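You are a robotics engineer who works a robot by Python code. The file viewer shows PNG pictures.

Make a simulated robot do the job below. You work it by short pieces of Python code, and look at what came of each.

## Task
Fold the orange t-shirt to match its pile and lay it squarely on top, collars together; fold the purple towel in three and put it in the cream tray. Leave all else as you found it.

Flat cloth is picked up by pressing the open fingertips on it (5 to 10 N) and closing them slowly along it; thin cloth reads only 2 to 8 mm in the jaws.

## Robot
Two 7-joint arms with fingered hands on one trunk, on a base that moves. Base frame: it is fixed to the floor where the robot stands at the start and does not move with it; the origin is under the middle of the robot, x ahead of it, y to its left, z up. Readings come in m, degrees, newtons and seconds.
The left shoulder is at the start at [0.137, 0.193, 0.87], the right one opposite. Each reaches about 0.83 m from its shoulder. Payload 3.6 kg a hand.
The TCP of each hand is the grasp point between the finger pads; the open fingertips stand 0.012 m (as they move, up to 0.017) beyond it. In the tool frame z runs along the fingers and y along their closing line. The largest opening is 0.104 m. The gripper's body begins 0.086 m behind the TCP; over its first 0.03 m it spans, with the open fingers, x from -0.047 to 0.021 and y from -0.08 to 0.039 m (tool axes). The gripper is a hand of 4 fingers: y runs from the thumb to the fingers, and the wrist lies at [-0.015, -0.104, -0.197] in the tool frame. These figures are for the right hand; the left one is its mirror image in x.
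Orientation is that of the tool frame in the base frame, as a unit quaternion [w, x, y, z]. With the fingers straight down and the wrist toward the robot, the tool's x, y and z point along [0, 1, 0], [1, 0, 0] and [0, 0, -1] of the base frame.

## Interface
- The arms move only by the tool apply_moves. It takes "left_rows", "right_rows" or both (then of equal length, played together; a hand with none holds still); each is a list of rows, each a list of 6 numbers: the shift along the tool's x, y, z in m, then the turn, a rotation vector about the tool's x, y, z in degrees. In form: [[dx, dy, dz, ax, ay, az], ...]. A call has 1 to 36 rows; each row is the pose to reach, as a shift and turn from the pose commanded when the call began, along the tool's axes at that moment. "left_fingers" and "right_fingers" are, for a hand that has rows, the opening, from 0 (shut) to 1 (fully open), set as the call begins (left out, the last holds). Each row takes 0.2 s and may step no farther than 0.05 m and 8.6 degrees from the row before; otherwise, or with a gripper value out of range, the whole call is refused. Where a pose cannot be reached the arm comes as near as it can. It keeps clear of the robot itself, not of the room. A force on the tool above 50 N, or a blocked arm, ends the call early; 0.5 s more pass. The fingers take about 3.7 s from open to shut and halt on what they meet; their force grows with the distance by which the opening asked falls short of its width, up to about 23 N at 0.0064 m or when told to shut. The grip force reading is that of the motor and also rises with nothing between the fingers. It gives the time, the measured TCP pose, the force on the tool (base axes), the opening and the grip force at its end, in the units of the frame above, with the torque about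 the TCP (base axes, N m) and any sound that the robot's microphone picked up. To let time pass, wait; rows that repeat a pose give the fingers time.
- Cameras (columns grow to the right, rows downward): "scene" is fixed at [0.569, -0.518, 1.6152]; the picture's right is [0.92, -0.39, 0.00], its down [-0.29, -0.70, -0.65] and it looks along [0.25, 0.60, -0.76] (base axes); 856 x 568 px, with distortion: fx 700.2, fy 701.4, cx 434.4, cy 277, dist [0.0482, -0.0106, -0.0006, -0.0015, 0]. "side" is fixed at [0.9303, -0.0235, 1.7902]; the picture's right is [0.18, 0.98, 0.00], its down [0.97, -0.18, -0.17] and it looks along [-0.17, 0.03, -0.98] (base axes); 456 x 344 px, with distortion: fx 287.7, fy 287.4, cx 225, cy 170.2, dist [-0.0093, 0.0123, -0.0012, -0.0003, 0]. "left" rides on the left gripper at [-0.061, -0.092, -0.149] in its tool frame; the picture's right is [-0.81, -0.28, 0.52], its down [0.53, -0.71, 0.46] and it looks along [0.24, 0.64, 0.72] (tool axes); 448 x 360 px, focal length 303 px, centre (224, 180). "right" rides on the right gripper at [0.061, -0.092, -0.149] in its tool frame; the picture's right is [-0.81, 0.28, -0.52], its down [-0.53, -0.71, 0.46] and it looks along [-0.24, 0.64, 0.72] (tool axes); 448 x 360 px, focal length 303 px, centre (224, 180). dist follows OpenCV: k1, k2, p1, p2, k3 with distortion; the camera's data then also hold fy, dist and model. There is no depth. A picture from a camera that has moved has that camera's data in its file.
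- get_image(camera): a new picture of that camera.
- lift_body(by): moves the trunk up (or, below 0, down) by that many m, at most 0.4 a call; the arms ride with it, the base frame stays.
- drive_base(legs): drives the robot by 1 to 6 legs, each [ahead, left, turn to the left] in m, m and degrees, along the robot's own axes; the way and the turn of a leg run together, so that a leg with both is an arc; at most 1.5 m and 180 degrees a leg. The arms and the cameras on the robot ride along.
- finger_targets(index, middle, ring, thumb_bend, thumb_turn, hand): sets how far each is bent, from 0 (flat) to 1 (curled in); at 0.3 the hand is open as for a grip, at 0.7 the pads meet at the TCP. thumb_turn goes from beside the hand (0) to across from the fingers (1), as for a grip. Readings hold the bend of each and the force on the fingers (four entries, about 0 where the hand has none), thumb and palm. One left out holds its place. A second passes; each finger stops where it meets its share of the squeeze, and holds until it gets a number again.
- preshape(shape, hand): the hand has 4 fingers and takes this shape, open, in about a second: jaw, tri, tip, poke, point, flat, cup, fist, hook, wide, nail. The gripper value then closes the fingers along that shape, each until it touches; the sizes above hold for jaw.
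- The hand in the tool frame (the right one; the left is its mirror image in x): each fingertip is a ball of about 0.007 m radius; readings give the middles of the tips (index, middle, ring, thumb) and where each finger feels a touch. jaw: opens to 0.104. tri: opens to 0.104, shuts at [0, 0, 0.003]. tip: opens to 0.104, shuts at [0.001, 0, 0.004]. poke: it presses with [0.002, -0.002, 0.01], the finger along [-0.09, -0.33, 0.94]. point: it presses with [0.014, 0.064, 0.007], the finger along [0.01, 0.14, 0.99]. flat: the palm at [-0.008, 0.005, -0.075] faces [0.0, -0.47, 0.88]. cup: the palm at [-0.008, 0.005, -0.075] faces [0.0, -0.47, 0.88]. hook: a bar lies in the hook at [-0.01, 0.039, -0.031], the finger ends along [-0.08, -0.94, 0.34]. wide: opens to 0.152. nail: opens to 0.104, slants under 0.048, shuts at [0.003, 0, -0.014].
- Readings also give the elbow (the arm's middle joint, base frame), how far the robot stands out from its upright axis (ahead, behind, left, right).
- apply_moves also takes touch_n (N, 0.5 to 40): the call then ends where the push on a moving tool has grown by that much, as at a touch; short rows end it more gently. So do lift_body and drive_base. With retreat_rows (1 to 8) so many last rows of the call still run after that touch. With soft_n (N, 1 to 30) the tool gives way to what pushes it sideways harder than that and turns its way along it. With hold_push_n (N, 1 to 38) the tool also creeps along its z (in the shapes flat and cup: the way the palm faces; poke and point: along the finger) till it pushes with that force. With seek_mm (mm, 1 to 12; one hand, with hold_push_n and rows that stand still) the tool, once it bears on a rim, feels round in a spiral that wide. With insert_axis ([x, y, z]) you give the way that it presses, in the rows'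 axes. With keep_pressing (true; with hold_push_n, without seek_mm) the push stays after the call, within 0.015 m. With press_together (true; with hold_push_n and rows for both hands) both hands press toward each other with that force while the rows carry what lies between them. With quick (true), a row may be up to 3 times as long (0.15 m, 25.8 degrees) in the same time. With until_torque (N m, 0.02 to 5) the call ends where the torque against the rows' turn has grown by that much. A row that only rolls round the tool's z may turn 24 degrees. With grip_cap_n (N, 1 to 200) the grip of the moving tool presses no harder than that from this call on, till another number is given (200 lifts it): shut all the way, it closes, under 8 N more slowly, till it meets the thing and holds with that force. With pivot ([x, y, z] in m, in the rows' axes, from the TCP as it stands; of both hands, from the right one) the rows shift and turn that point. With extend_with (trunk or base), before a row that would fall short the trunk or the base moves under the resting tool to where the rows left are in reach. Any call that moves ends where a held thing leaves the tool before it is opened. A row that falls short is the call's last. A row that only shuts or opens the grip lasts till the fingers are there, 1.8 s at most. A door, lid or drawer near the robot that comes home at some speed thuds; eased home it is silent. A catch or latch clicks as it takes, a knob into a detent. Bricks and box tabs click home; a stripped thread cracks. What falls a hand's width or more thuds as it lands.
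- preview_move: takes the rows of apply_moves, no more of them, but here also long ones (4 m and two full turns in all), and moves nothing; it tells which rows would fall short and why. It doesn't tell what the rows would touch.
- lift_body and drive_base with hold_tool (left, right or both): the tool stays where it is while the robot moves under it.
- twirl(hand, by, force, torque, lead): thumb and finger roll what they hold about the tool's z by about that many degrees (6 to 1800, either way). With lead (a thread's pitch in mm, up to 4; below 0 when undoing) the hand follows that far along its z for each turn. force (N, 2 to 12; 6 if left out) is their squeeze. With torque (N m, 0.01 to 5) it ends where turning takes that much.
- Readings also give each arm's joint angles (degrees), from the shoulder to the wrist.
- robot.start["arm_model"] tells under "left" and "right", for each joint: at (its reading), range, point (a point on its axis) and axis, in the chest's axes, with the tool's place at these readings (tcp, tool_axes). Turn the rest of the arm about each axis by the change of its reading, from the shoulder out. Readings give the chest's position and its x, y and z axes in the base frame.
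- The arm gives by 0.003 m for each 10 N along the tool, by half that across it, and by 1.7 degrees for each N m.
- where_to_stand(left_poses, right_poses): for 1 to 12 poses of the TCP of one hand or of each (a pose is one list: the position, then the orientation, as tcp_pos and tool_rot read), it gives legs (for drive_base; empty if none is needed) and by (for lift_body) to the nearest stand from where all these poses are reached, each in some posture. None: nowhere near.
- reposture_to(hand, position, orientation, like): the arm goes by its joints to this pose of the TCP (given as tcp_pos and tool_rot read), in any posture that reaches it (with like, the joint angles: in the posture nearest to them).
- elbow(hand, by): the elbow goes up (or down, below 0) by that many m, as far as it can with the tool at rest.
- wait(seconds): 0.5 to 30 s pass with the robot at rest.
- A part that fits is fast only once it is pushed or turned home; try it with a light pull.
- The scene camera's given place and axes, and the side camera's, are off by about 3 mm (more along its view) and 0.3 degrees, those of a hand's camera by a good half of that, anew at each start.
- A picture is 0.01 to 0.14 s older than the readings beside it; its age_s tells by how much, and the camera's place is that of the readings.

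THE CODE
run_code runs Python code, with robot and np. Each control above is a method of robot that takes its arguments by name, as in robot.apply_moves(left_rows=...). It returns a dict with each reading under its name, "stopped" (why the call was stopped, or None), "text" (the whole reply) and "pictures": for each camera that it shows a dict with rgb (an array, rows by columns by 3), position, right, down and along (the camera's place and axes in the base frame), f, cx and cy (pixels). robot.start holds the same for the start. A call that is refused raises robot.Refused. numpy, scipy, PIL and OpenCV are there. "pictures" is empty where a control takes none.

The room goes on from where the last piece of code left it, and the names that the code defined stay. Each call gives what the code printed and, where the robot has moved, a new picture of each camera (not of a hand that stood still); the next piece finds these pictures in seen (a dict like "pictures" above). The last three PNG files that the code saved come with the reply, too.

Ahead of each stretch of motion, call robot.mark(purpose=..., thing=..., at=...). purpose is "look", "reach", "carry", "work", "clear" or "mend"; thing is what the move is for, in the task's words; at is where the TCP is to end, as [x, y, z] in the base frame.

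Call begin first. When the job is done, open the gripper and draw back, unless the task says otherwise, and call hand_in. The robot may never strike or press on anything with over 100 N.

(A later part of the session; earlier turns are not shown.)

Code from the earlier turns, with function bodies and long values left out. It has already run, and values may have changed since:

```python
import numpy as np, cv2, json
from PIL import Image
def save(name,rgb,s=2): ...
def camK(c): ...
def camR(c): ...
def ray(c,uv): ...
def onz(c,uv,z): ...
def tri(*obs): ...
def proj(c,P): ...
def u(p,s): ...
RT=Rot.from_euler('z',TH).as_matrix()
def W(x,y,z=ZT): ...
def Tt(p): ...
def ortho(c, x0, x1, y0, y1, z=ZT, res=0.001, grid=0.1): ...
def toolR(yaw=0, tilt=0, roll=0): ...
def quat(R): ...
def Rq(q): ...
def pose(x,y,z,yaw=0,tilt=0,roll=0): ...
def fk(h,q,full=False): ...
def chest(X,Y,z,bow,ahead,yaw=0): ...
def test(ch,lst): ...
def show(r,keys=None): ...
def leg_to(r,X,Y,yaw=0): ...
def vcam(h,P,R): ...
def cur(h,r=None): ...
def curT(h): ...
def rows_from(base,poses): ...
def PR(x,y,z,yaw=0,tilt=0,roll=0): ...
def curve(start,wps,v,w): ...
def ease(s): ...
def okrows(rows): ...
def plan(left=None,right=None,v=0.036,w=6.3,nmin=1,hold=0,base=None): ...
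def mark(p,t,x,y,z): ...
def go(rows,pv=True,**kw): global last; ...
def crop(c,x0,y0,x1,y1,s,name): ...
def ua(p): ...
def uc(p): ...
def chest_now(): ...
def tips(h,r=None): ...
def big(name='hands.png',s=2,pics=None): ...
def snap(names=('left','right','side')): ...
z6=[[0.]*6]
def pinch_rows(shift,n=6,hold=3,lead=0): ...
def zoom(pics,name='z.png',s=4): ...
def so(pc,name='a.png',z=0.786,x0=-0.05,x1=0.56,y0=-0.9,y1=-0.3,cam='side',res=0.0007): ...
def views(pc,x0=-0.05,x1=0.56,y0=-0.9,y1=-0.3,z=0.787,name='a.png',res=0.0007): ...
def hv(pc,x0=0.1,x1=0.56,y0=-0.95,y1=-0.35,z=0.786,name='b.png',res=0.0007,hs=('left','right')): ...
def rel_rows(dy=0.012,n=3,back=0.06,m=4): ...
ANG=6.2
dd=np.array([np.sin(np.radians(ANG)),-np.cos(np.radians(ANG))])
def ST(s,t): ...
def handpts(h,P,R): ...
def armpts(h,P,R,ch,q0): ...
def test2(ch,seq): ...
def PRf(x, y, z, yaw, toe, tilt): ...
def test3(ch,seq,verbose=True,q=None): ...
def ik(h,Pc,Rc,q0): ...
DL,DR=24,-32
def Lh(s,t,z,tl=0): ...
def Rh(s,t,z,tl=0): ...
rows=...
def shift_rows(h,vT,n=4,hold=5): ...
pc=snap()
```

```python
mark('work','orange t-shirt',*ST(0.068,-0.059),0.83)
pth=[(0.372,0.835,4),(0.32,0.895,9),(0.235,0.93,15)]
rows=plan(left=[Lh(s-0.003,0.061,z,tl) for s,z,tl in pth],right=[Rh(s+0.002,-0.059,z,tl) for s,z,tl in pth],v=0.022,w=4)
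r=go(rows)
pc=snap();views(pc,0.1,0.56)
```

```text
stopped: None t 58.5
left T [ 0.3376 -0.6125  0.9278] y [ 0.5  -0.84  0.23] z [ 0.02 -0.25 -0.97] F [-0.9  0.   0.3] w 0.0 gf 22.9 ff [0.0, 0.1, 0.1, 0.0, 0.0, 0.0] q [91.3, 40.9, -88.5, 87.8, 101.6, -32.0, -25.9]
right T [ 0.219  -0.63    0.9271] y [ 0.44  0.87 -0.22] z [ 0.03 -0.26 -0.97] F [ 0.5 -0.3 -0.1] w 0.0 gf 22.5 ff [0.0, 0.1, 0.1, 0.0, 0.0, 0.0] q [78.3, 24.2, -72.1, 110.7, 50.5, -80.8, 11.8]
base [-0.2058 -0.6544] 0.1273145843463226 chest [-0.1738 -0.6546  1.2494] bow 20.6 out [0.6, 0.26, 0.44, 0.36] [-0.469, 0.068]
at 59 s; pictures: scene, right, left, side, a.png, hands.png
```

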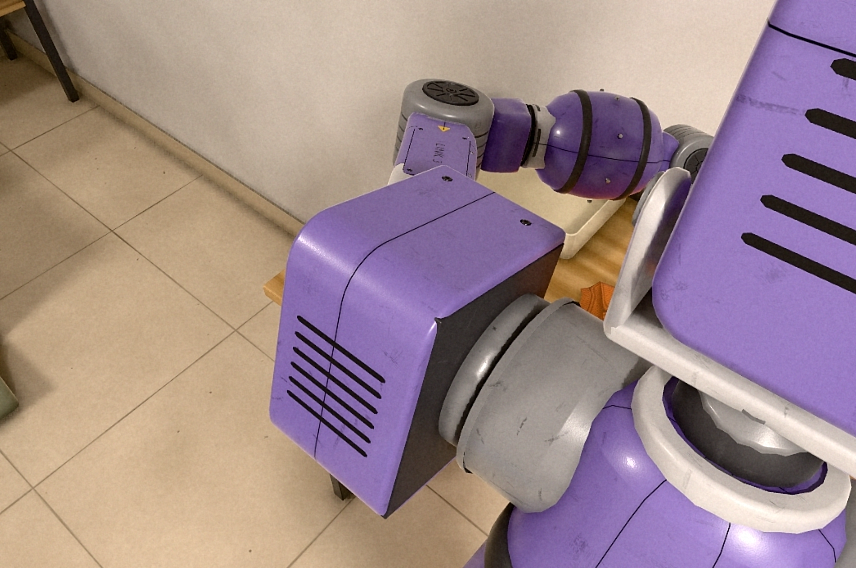

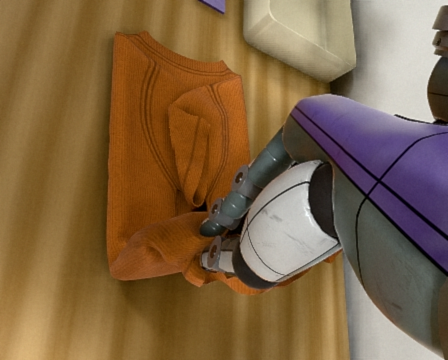

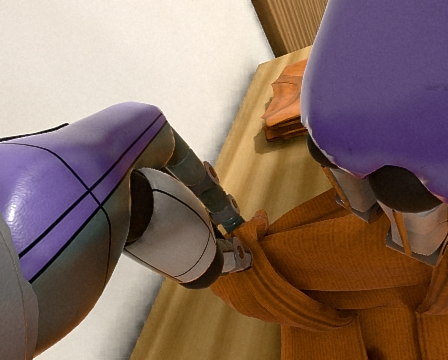

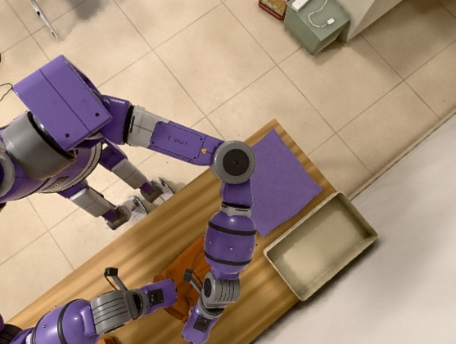

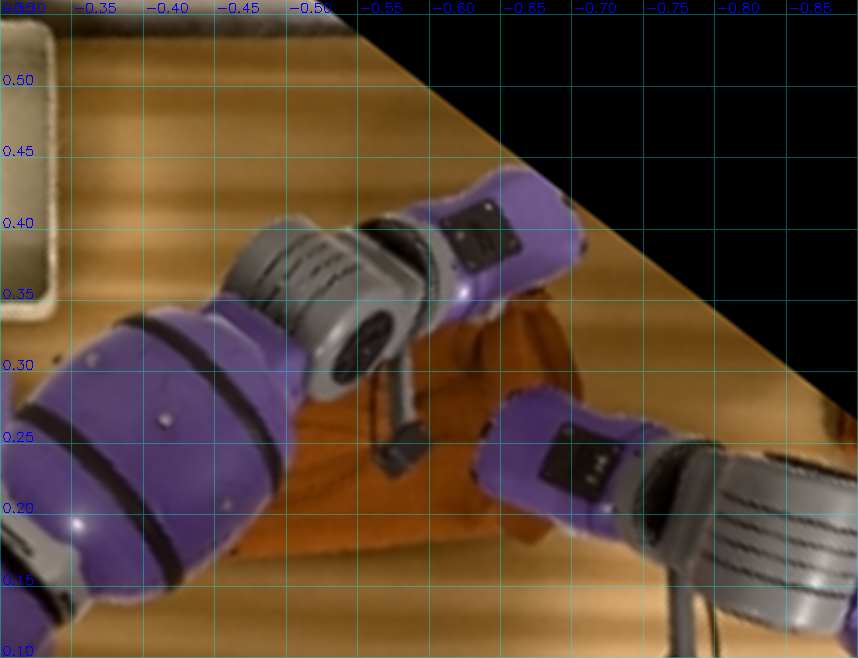

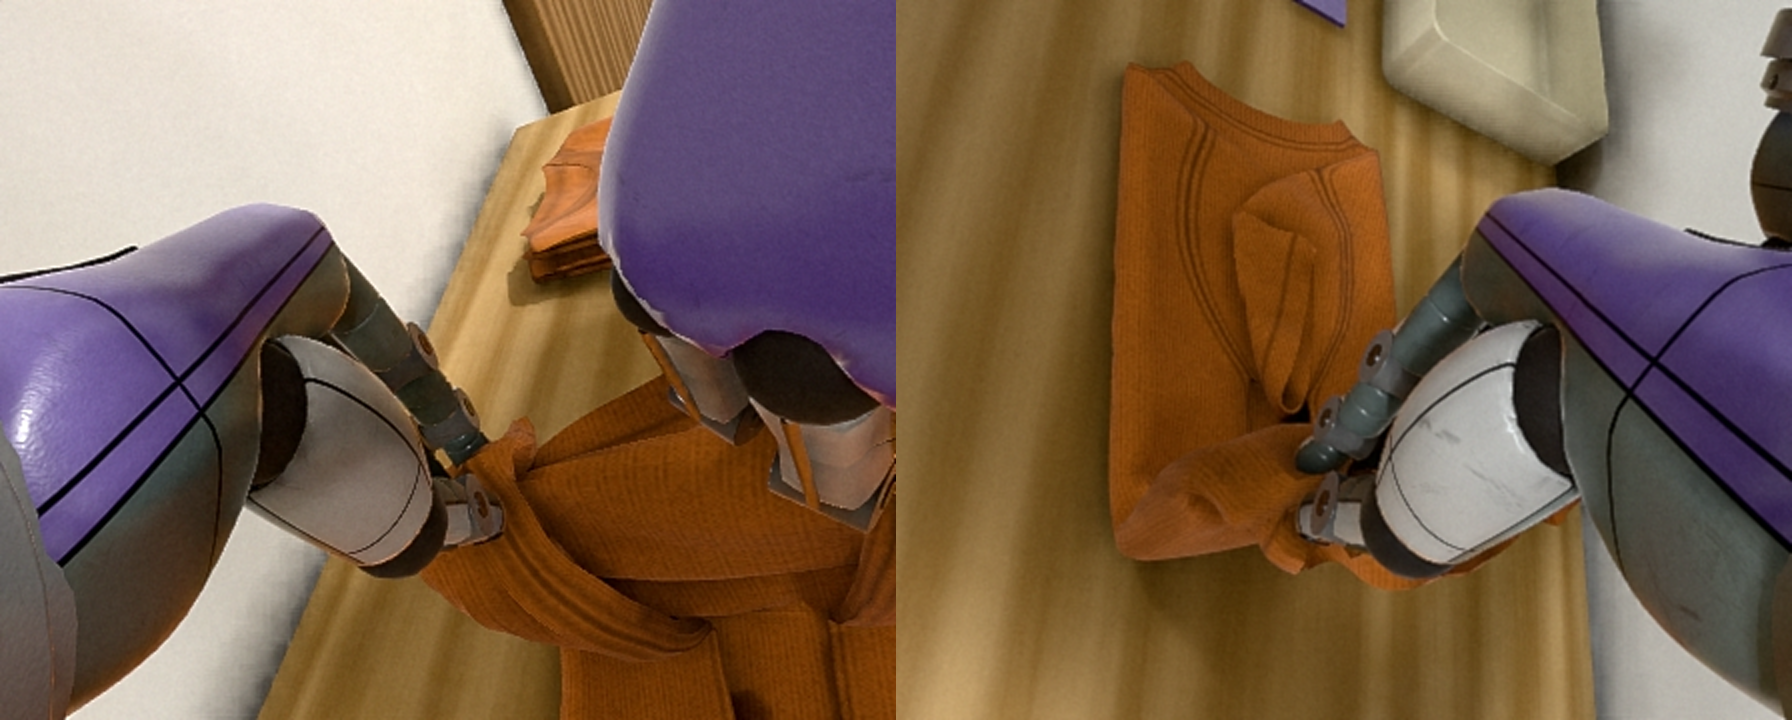

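```python
pth=[(0.145,0.908,21,0.004),(0.088,0.858,26,0.006)]
rows=plan(left=[Lh(s-0.003,0.061+e,z,tl) for s,z,tl,e in pth],right=[Rh(s+0.002,-0.059-e,z,tl) for s,z,tl,e in pth],v=0.022,w=4)
r=go(rows)
pc=snap();views(pc,0.1,0.56);hv(pc,0.12,0.42,-0.72,-0.35,z=0.795,res=0.0005)
```

```text
stopped: None t 60.9
left T [ 0.3271 -0.4662  0.8571] y [ 0.49 -0.77  0.41] z [ 0.05 -0.44 -0.9 ] F [-1.6 -0.4 -0.1] w 0.0 gf 23.3 ff [0.0, 0.0, 0.0, 0.1, 0.0, 0.1] q [66.4, 48.8, -64.5, 67.5, 136.5, -48.1, -79.5]
right T [ 0.1956 -0.4852  0.8582] y [ 0.44  0.82 -0.37] z [ 0.05 -0.44 -0.9 ] F [1.3 0.2 0.1] w 0.0 gf 22.4 ff [0.1, 0.0, 0.0, 0.0, 0.0, 0.0] q [81.1, -7.7, -88.3, 79.3, 42.8, -80.6, 19.2]
base [-0.2058 -0.6544] 0.1273145843463226 chest [-0.1738 -0.6546  1.2494] bow 20.6 out [0.58, 0.26, 0.49, 0.26] [-0.469, 0.068]
at 61 s; pictures: scene, right, left, side, a.png, hands.png, b.png
```

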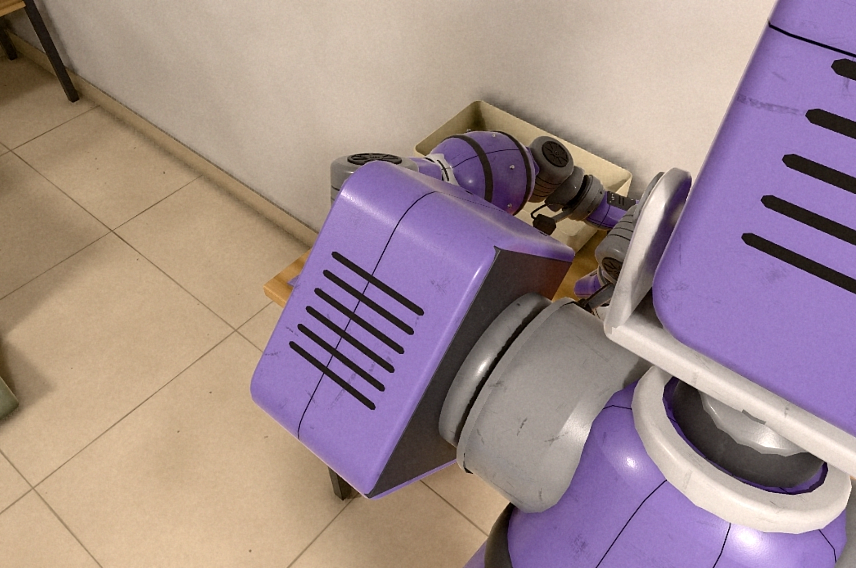

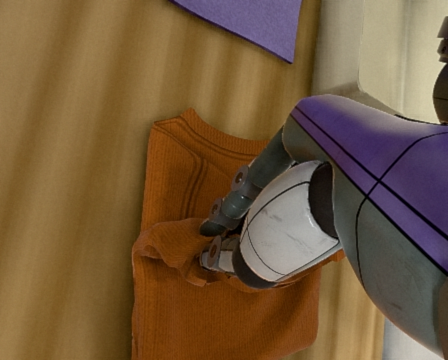

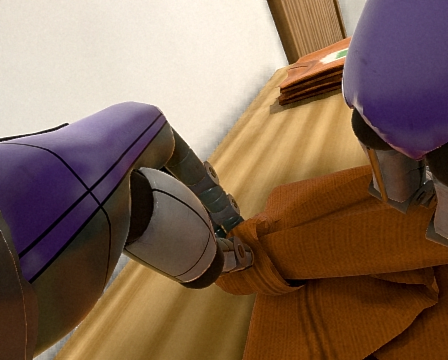

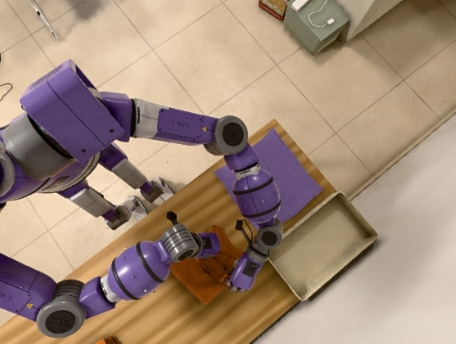

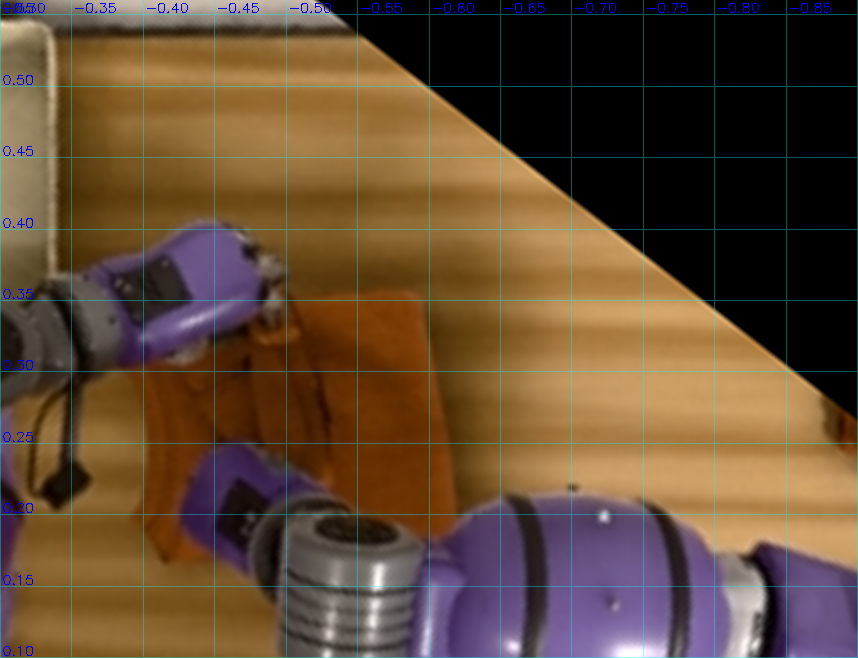

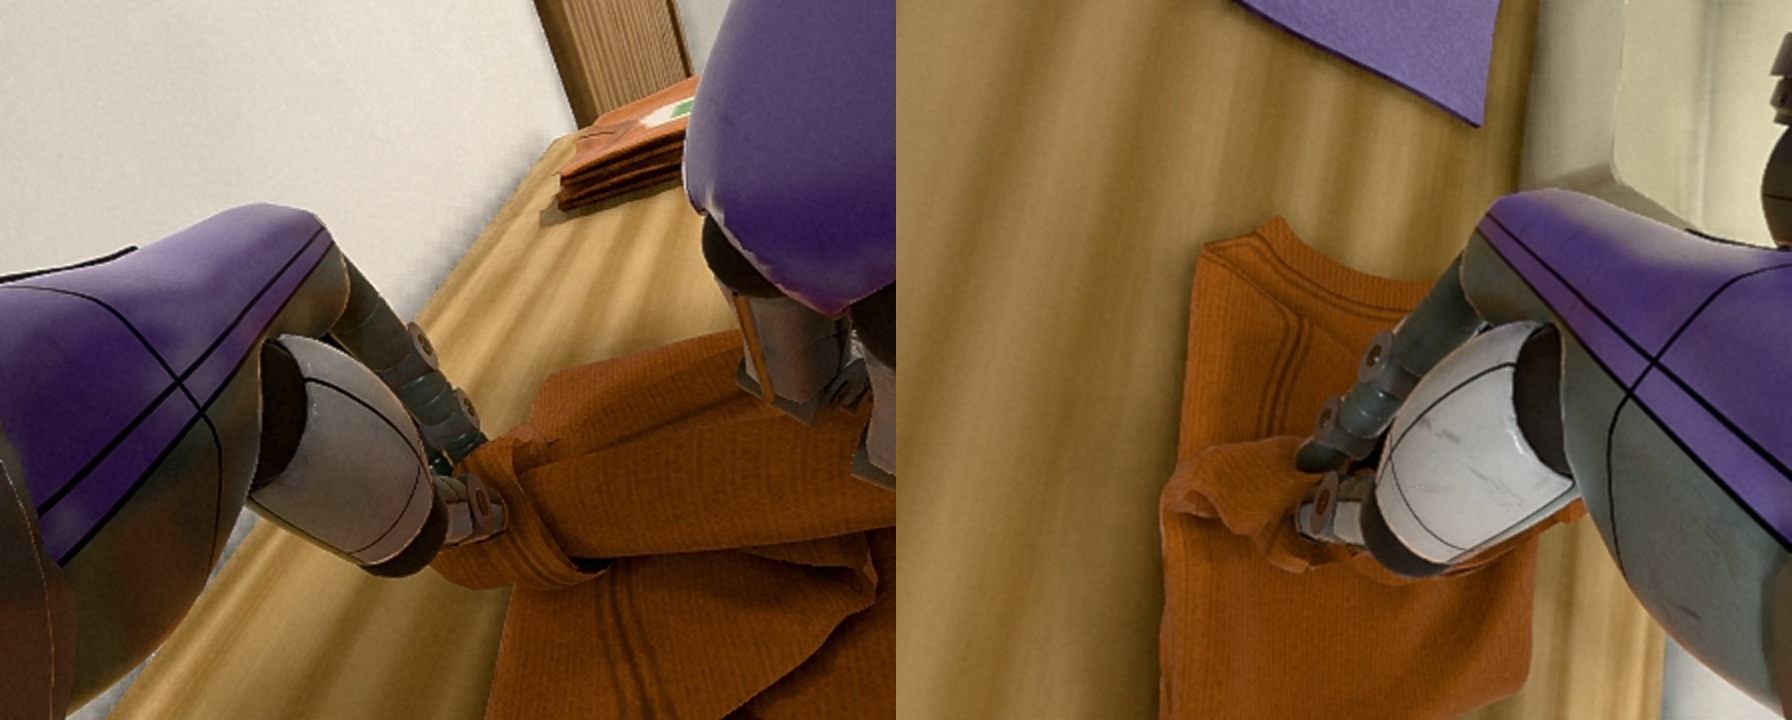

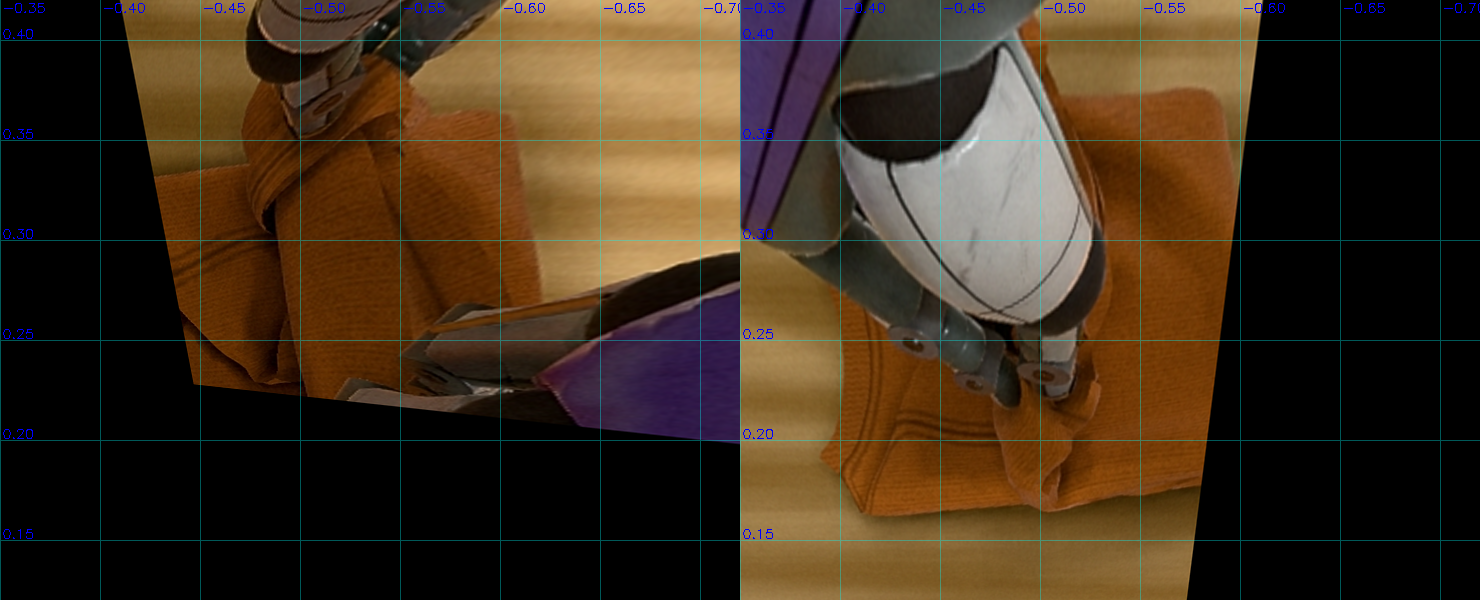

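```python
rows=plan(left=[Lh(0.076,0.064,0.826,30)],right=[Rh(0.077,-0.062,0.826,30)],v=0.011,w=3)
r=go(rows)
mark('clear','orange t-shirt',*ST(0.04,-0.062),0.89)
rows=plan(left=[Lh(0.058,0.064,0.85,26),Lh(0.05,0.066,0.90,12)],right=[Rh(0.06,-0.062,0.85,26),Rh(0.06,-0.07,0.90,12)],v=0.02,w=4)
for k in rows: rows[k]=[[0.]*6]*4+rows[k]
r=go(rows,left_fingers=0.36,right_fingers=0.36)
pc=snap();views(pc,0.1,0.56);hv(pc,0.12,0.42,-0.72,-0.35,z=0.795,res=0.0005)
```

```text
stopped: None t 62.4
left T [ 0.3244 -0.4579  0.8263] y [ 0.49 -0.74  0.46] z [ 0.06 -0.5  -0.87] F [-0.4 -0.4  0.2] w 0.0 gf 22.8 ff [0.0, 0.0, 0.0, 0.0, 0.1, 0.1] q [61.8, 44.3, -59.7, 57.2, 140.7, -53.8, -88.7]
right T [ 0.1981 -0.4721  0.8248] y [ 0.45  0.79 -0.43] z [ 0.05 -0.5  -0.86] F [ 0.5 -0.1  0.6] w 0.0 gf 23.0 ff [0.0, 0.0, 0.1, 0.1, 0.0, 0.0] q [78.8, -14.3, -91.1, 66.9, 41.1, -78.4, 16.7]
base [-0.2058 -0.6544] 0.1273145843463226 chest [-0.1738 -0.6549  1.2494] bow 20.6 out [0.58, 0.26, 0.48, 0.26] [-0.469, 0.068]
stopped: None t 65.8
left T [ 0.3226 -0.4301  0.9002] y [ 0.51 -0.84  0.19] z [ 0.03 -0.21 -0.98] F [-0.2  0.  -0.6] w 0.0381 gf 0.0 ff [0.0, 0.0, 0.0, 0.0, 0.1, 0.0] q [79.0, 57.6, -74.5, 80.8, 119.4, -45.5, -58.4]
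right T [ 0.1881 -0.4558  0.9008] y [ 0.44  0.88 -0.17] z [ 0.03 -0.21 -0.98] F [-0.3 -0.2 -0.1] w 0.0372 gf 0.0 ff [0.0, 0.0, 0.0, 0.0, 0.0, 0.1] q [85.0, -3.0, -87.0, 88.6, 46.8, -71.8, 26.1]
base [-0.2058 -0.6544] 0.1273145843463226 chest [-0.1738 -0.6546  1.2492] bow 20.6 out [0.59, 0.26, 0.51, 0.26] [-0.469, 0.068]
at 66 s; pictures: scene, right, left, side, a.png, hands.png, b.png
```

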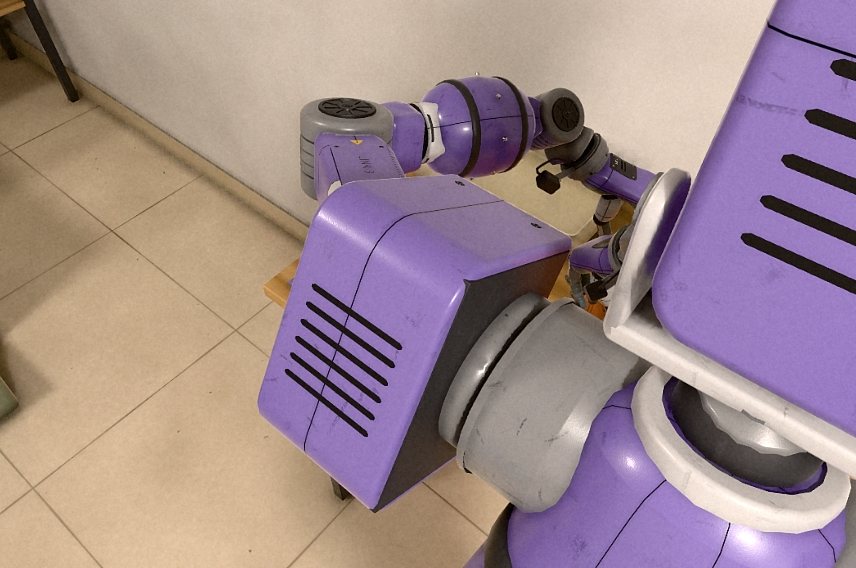

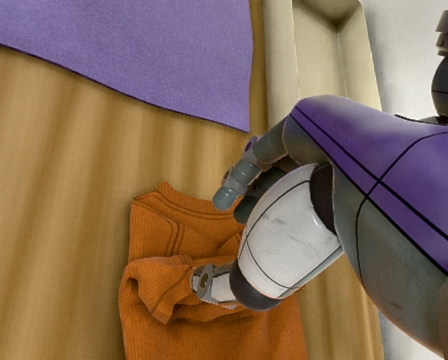

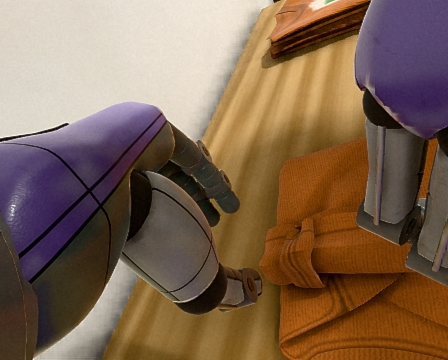

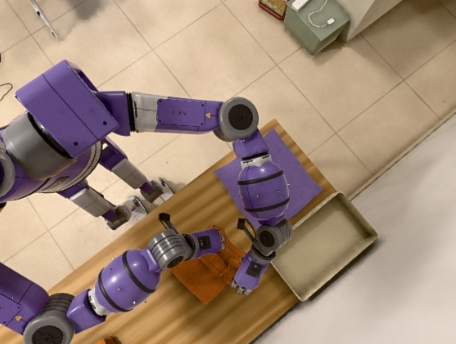

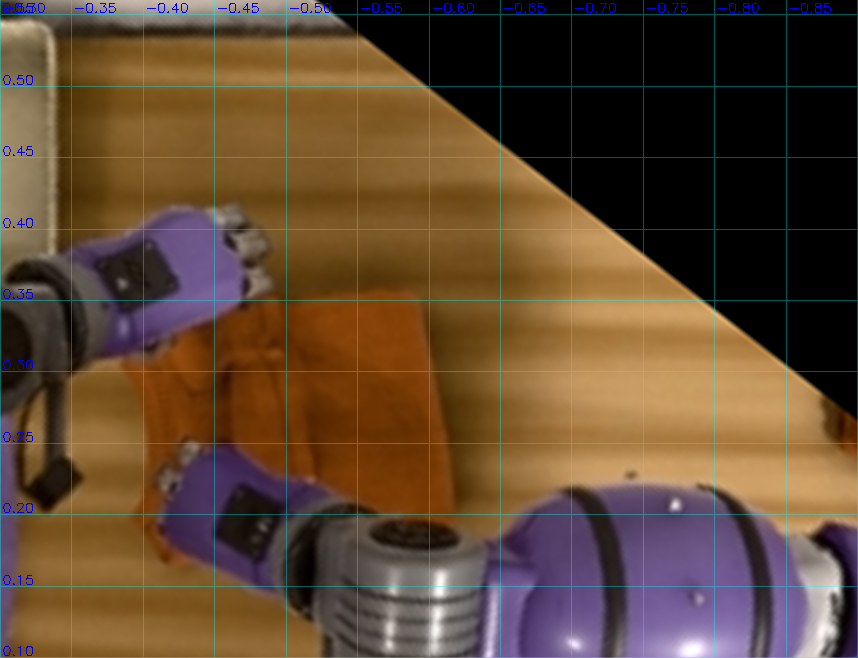

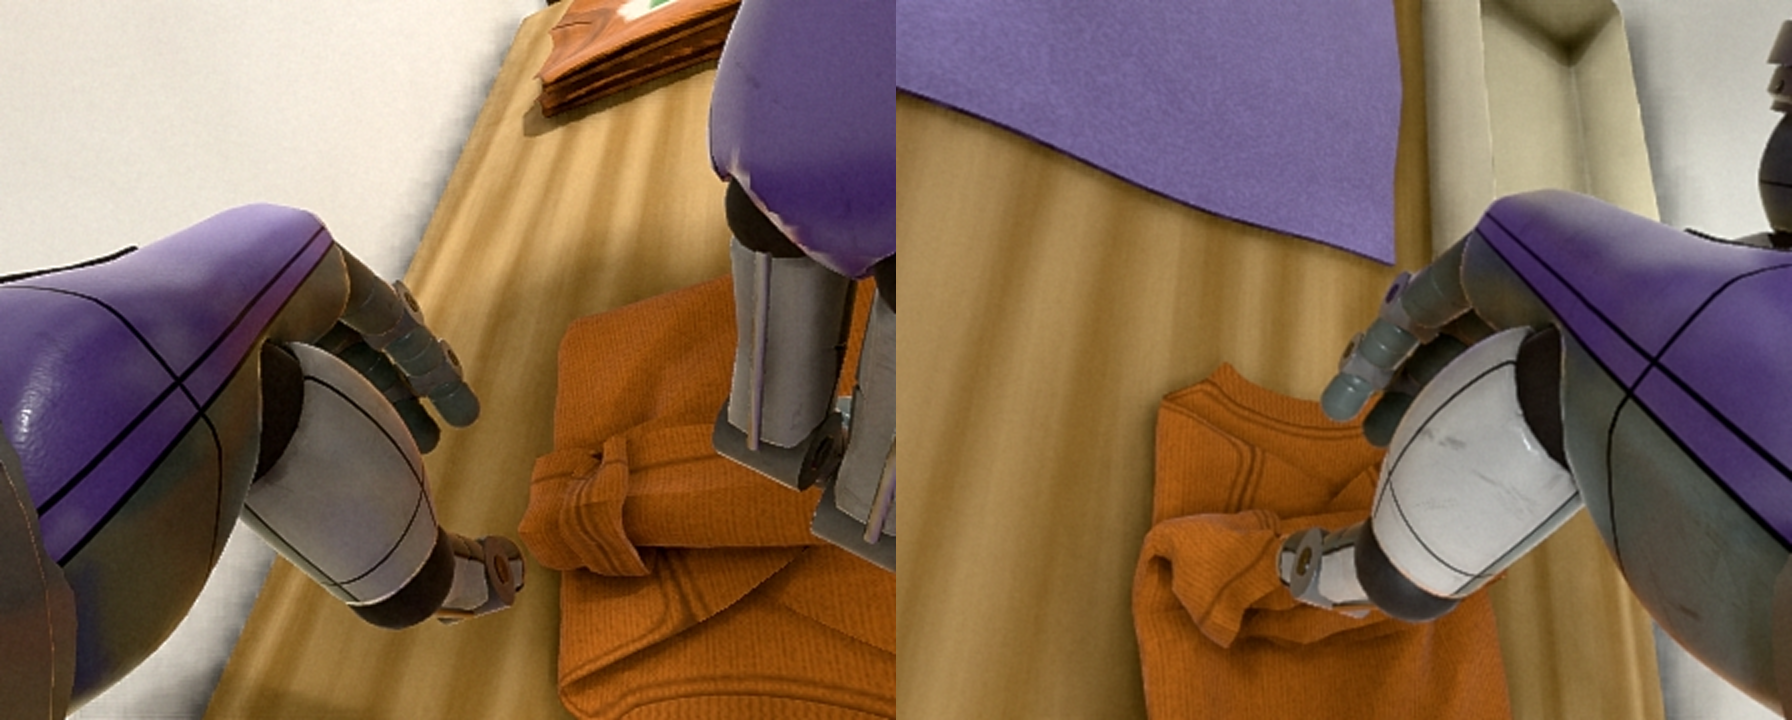

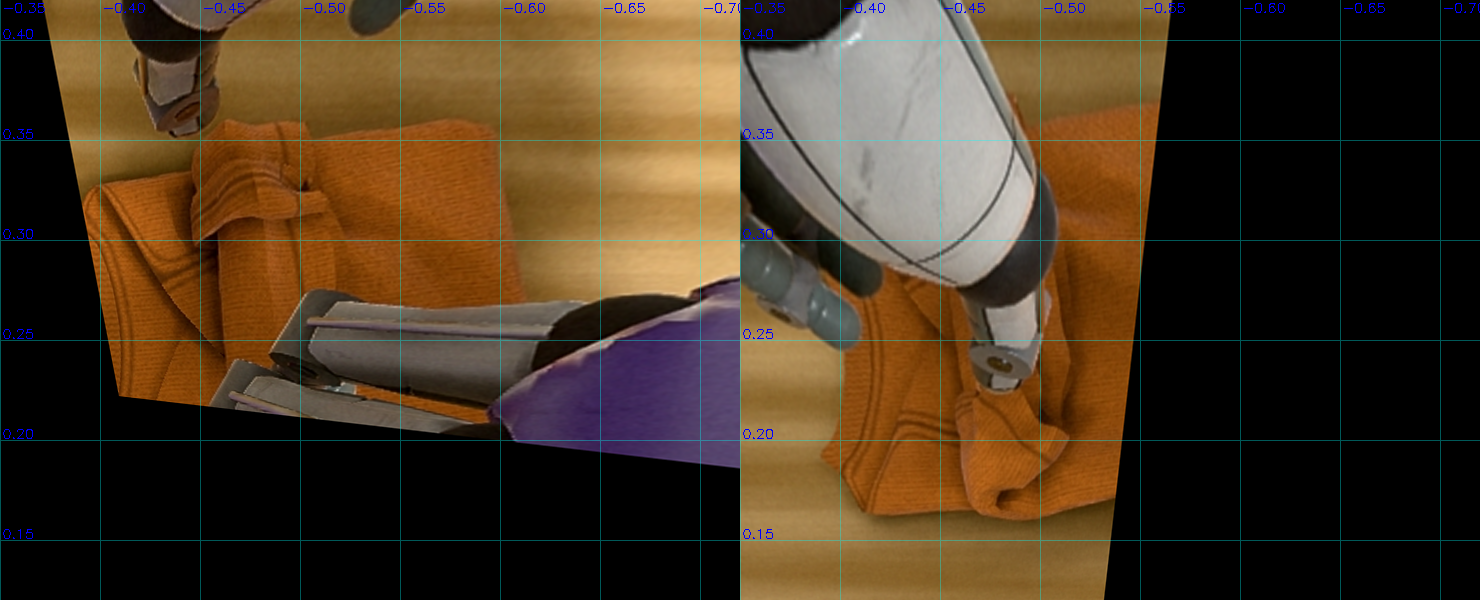

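```python
def L2(s,t,z,tl=0,toe=4): return PRf(*ST(s,t),z,ANG-90,toe,tl)
def R2(s,t,z,tl=0,toe=-6): return PRf(*ST(s,t),z,ANG+90,toe,-tl)
print(test3(chest_now(),[(L2(s,0.058,z,1),R2(s,-0.052,z,-1)) for s,z in [(0.146,0.86),(0.146,0.80),(0.094,0.80)]]))
mark('mend','orange t-shirt',*ST(0.146,-0.052),0.80)
rows=plan(left=[L2(0.125,0.06,0.875,4,10),L2(0.149,0.058,0.828,1)],right=[R2(0.13,-0.057,0.875,3,-14),R2(0.15,-0.052,0.828,-1)],v=0.022,w=4.5)
r=go(rows,left_fingers=0.0,right_fingers=0.0)
print(tips('left'));print(tips('right'))
pc=snap();views(pc,0.1,0.56);hv(pc,0.12,0.42,-0.72,-0.35,z=0.81,res=0.0005)
```

```text
L [ 75.  38. -65.  74.  95. -60. -58.] 0.000 55 R [ 74.  16. -76.  88.  72. -57. -28.] 0.000 39 clear 0.038 (3, 2)
L [ 67.  32. -57.  65.  90. -61. -66.] 0.000 54 R [ 68.  13. -75.  79.  70. -53. -36.] 0.000 36 clear 0.038 (3, 2)
L [ 64.  36. -52.  64.  91. -65. -72.] 0.000 50 R [ 69.   5. -77.  72.  68. -51. -33.] 0.000 28 clear 0.038 (3, 2)
[ 0.    27.739  0.038]
stopped: None t 67.8
left T [ 0.3249 -0.5311  0.8275] y [ 0.18 -0.98  0.02] z [-0.   -0.02 -1.  ] F [-0.  -0.1 -0.1] w 0.0 gf 0.0 ff [0.0, 0.0, 0.0, 0.1, 0.0, 0.0] q [82.1, 37.5, -82.7, 69.9, 107.2, -50.3, -63.7]
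right T [ 0.2163 -0.5434  0.8273] y [-0.    1.    0.02] z [-0.01  0.02 -1.  ] F [ 0.1 -0.   0.1] w 0.0 gf 2.8 ff [0.0, 0.0, 0.1, 0.1, 0.1, 0.0] q [77.0, 16.1, -83.9, 83.6, 76.8, -48.6, -30.1]
base [-0.2058 -0.6544] 0.1273145843463226 chest [-0.1734 -0.6546  1.2485] bow 20.7 out [0.58, 0.26, 0.43, 0.32] [-0.469, 0.068]
[[ 0.3196 -0.5366  0.8223]
 [ 0.337  -0.5325  0.8234]
 [ 0.3528 -0.5292  0.8278]
 [ 0.324  -0.5235  0.8231]]
[[ 0.2108 -0.5403  0.8233]
 [ 0.2273 -0.541   0.824 ]
 [ 0.2436 -0.5407  0.8272]
 [ 0.2156 -0.548   0.8253]]
at 68 s; pictures: scene, right, left, side, a.png, hands.png, b.png
```

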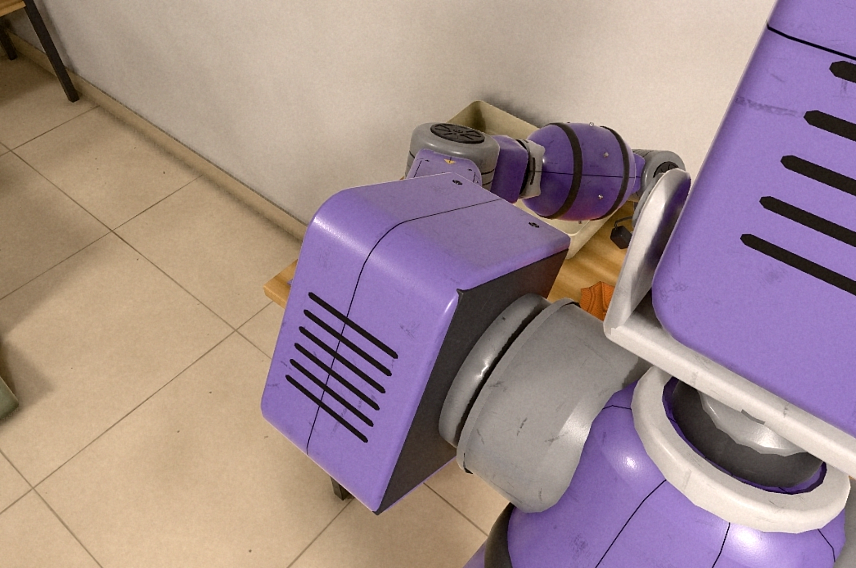

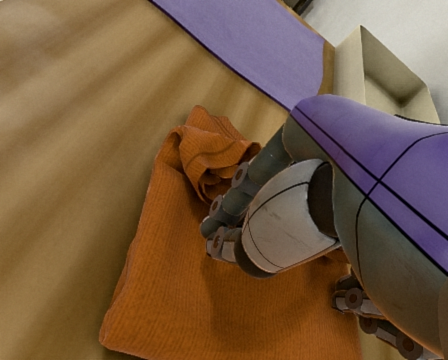

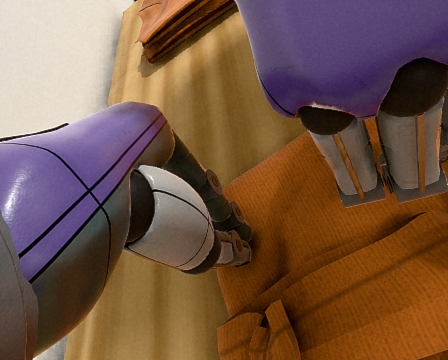

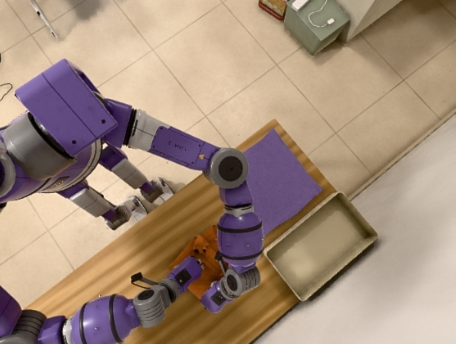

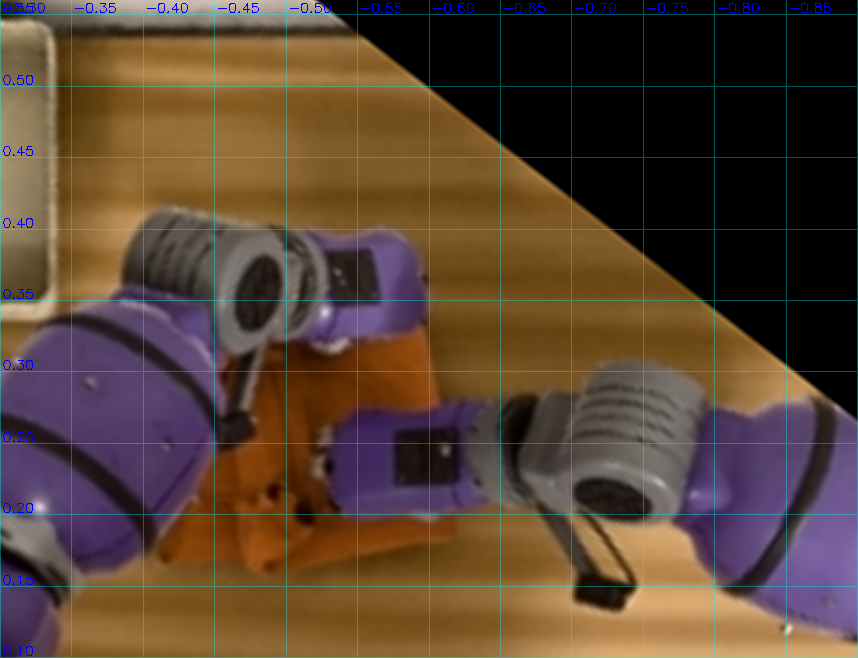

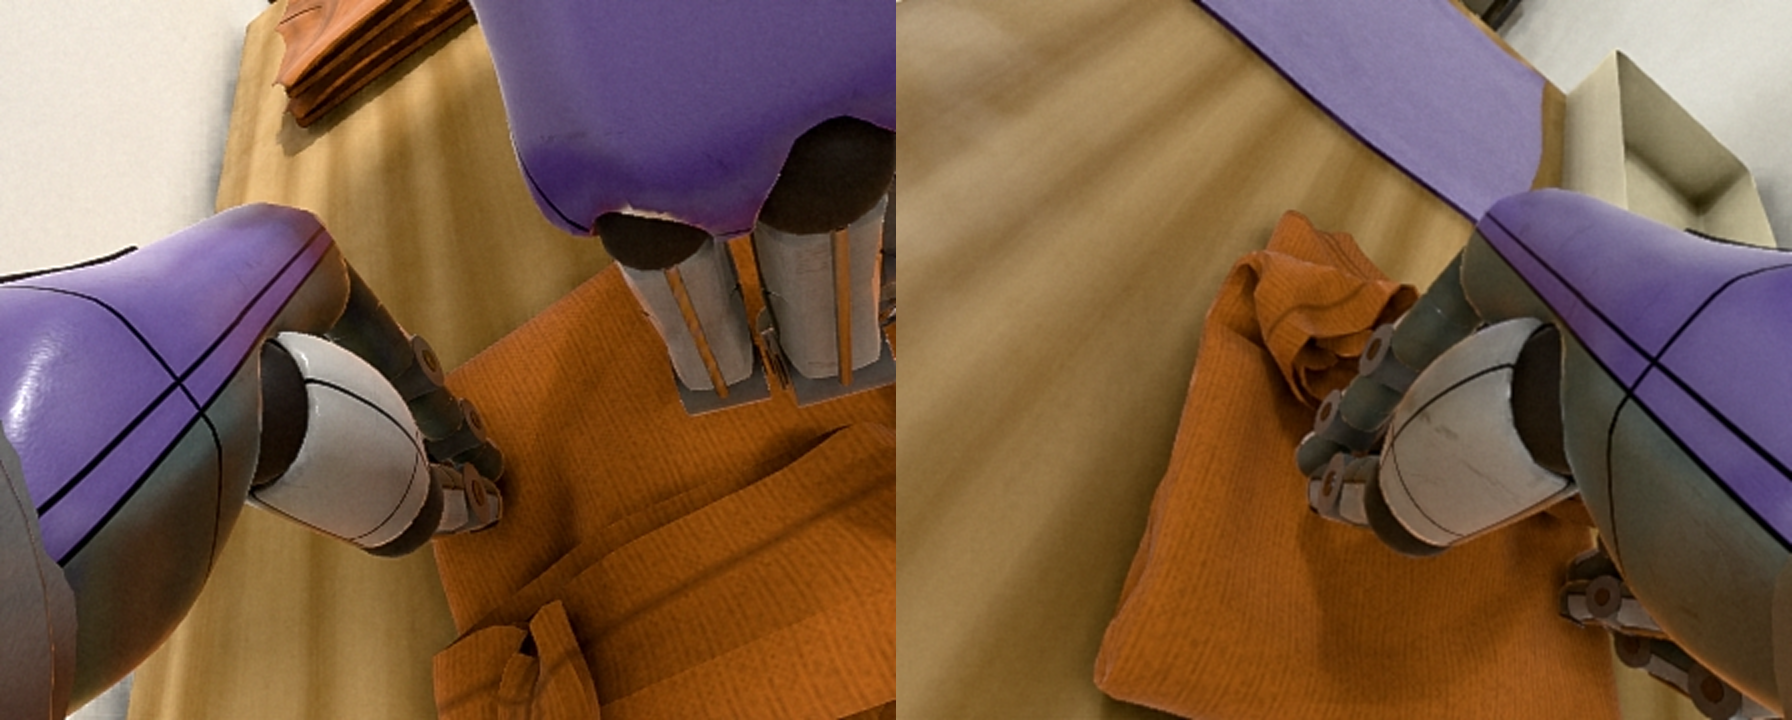

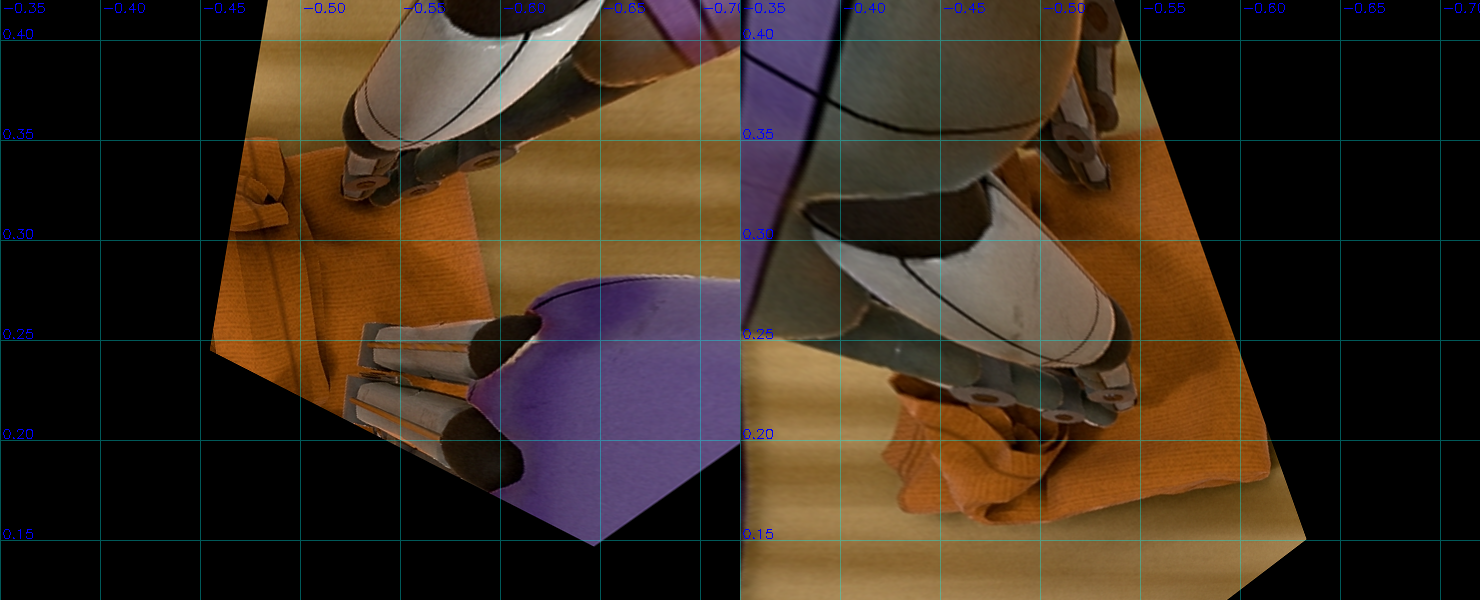

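```python
rows=plan(left=[L2(0.141,0.056,0.812,1),L2(0.139,0.056,0.794,1)],right=[R2(0.143,-0.054,0.812,-1),R2(0.141,-0.054,0.794,-1)],v=0.006)
r=go(rows,touch_n=2.5)
print(tips('left'));print(tips('right'))
def spread(sh,n=18,hold=2): return [[0.,sh*(i+1)/n,0.,0.,0.,0.] for i in range(n)]+[[0.,sh,0.,0.,0.,0.]]*hold
r=go(dict(left_rows=spread(-0.055),right_rows=spread(0.055)),pv=False,hold_push_n=3.5,left_fingers=1,right_fingers=1)
print(tips('left'));print(tips('right'))
pc=snap();views(pc,0.1,0.56);hv(pc,0.12,0.42,-0.72,-0.35,z=0.80,res=0.0005)
```

```text
stopped: stopped in row 6 (left hand): the force on the tool changed by as much as was asked; the commanded pose now lies on the row's line, as far along as the tool got t 70.0
left T [ 0.3221 -0.5211  0.801 ] y [ 0.18 -0.98  0.01] z [ 0.   -0.01 -1.  ] F [-0.4 -0.   1.8] w 0.0 gf 23.0 ff [0.1, 0.1, 0.0, 0.0, 0.1, 0.0] q [78.8, 36.6, -81.2, 66.1, 107.7, -49.8, -68.4]
right T [ 0.2128 -0.5345  0.8008] y [-0.    1.    0.02] z [-0.    0.02 -1.  ] F [-0.1 -0.2  1. ] w 0.0 gf 22.8 ff [0.0, 0.0, 0.0, 0.0, 0.1, 0.0] q [74.5, 13.7, -84.7, 79.7, 75.1, -46.3, -31.9]
base [-0.2058 -0.6544] 0.1273145843463226 chest [-0.1735 -0.6549  1.2484] bow 20.7 out [0.58, 0.26, 0.42, 0.3] [-0.468, 0.068]
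[[ 0.3159 -0.5252  0.7961]
 [ 0.3351 -0.5175  0.7969]
 [ 0.3482 -0.5158  0.8009]
 [ 0.3248 -0.5214  0.7993]]
[[ 0.207  -0.5332  0.7971]
 [ 0.2248 -0.5337  0.7981]
 [ 0.2395 -0.5348  0.8013]
 [ 0.2144 -0.5375  0.7999]]
stopped: None t 74.5
left T [ 0.3126 -0.4665  0.7969] y [ 0.18 -0.98  0.01] z [ 0.   -0.01 -1.  ] F [ 0.3 -0.5  4. ] w 0.1017 gf 0.1 ff [0.0, 0.1, 0.1, 0.1, 0.0, 0.0] q [76.1, 41.9, -77.8, 65.7, 110.0, -52.8, -75.0]
right T [ 0.2121 -0.4795  0.7965] y [-0.    1.    0.02] z [ 0.    0.02 -1.  ] F [-0.1 -1.1  2.9] w 0.097 gf 0.1 ff [0.0, 0.1, 0.2, 0.0, 0.0, 0.0] q [74.1, 3.8, -84.5, 70.0, 73.7, -45.9, -31.7]
base [-0.2058 -0.6544] 0.1273145843463226 chest [-0.1739 -0.6552  1.2485] bow 20.7 out [0.57, 0.26, 0.45, 0.26] [-0.468, 0.068]
[[ 0.3176 -0.5262  0.7949]
 [ 0.3341 -0.5231  0.7931]
 [ 0.3495 -0.5198  0.7981]
 [ 0.3022 -0.4081  0.7943]]
[[ 0.2052 -0.4202  0.7948]
 [ 0.2228 -0.4202  0.7929]
 [ 0.2384 -0.4201  0.7978]
 [ 0.2124 -0.5397  0.7937]]
at 75 s; pictures: scene, right, left, side, a.png, hands.png, b.png
```

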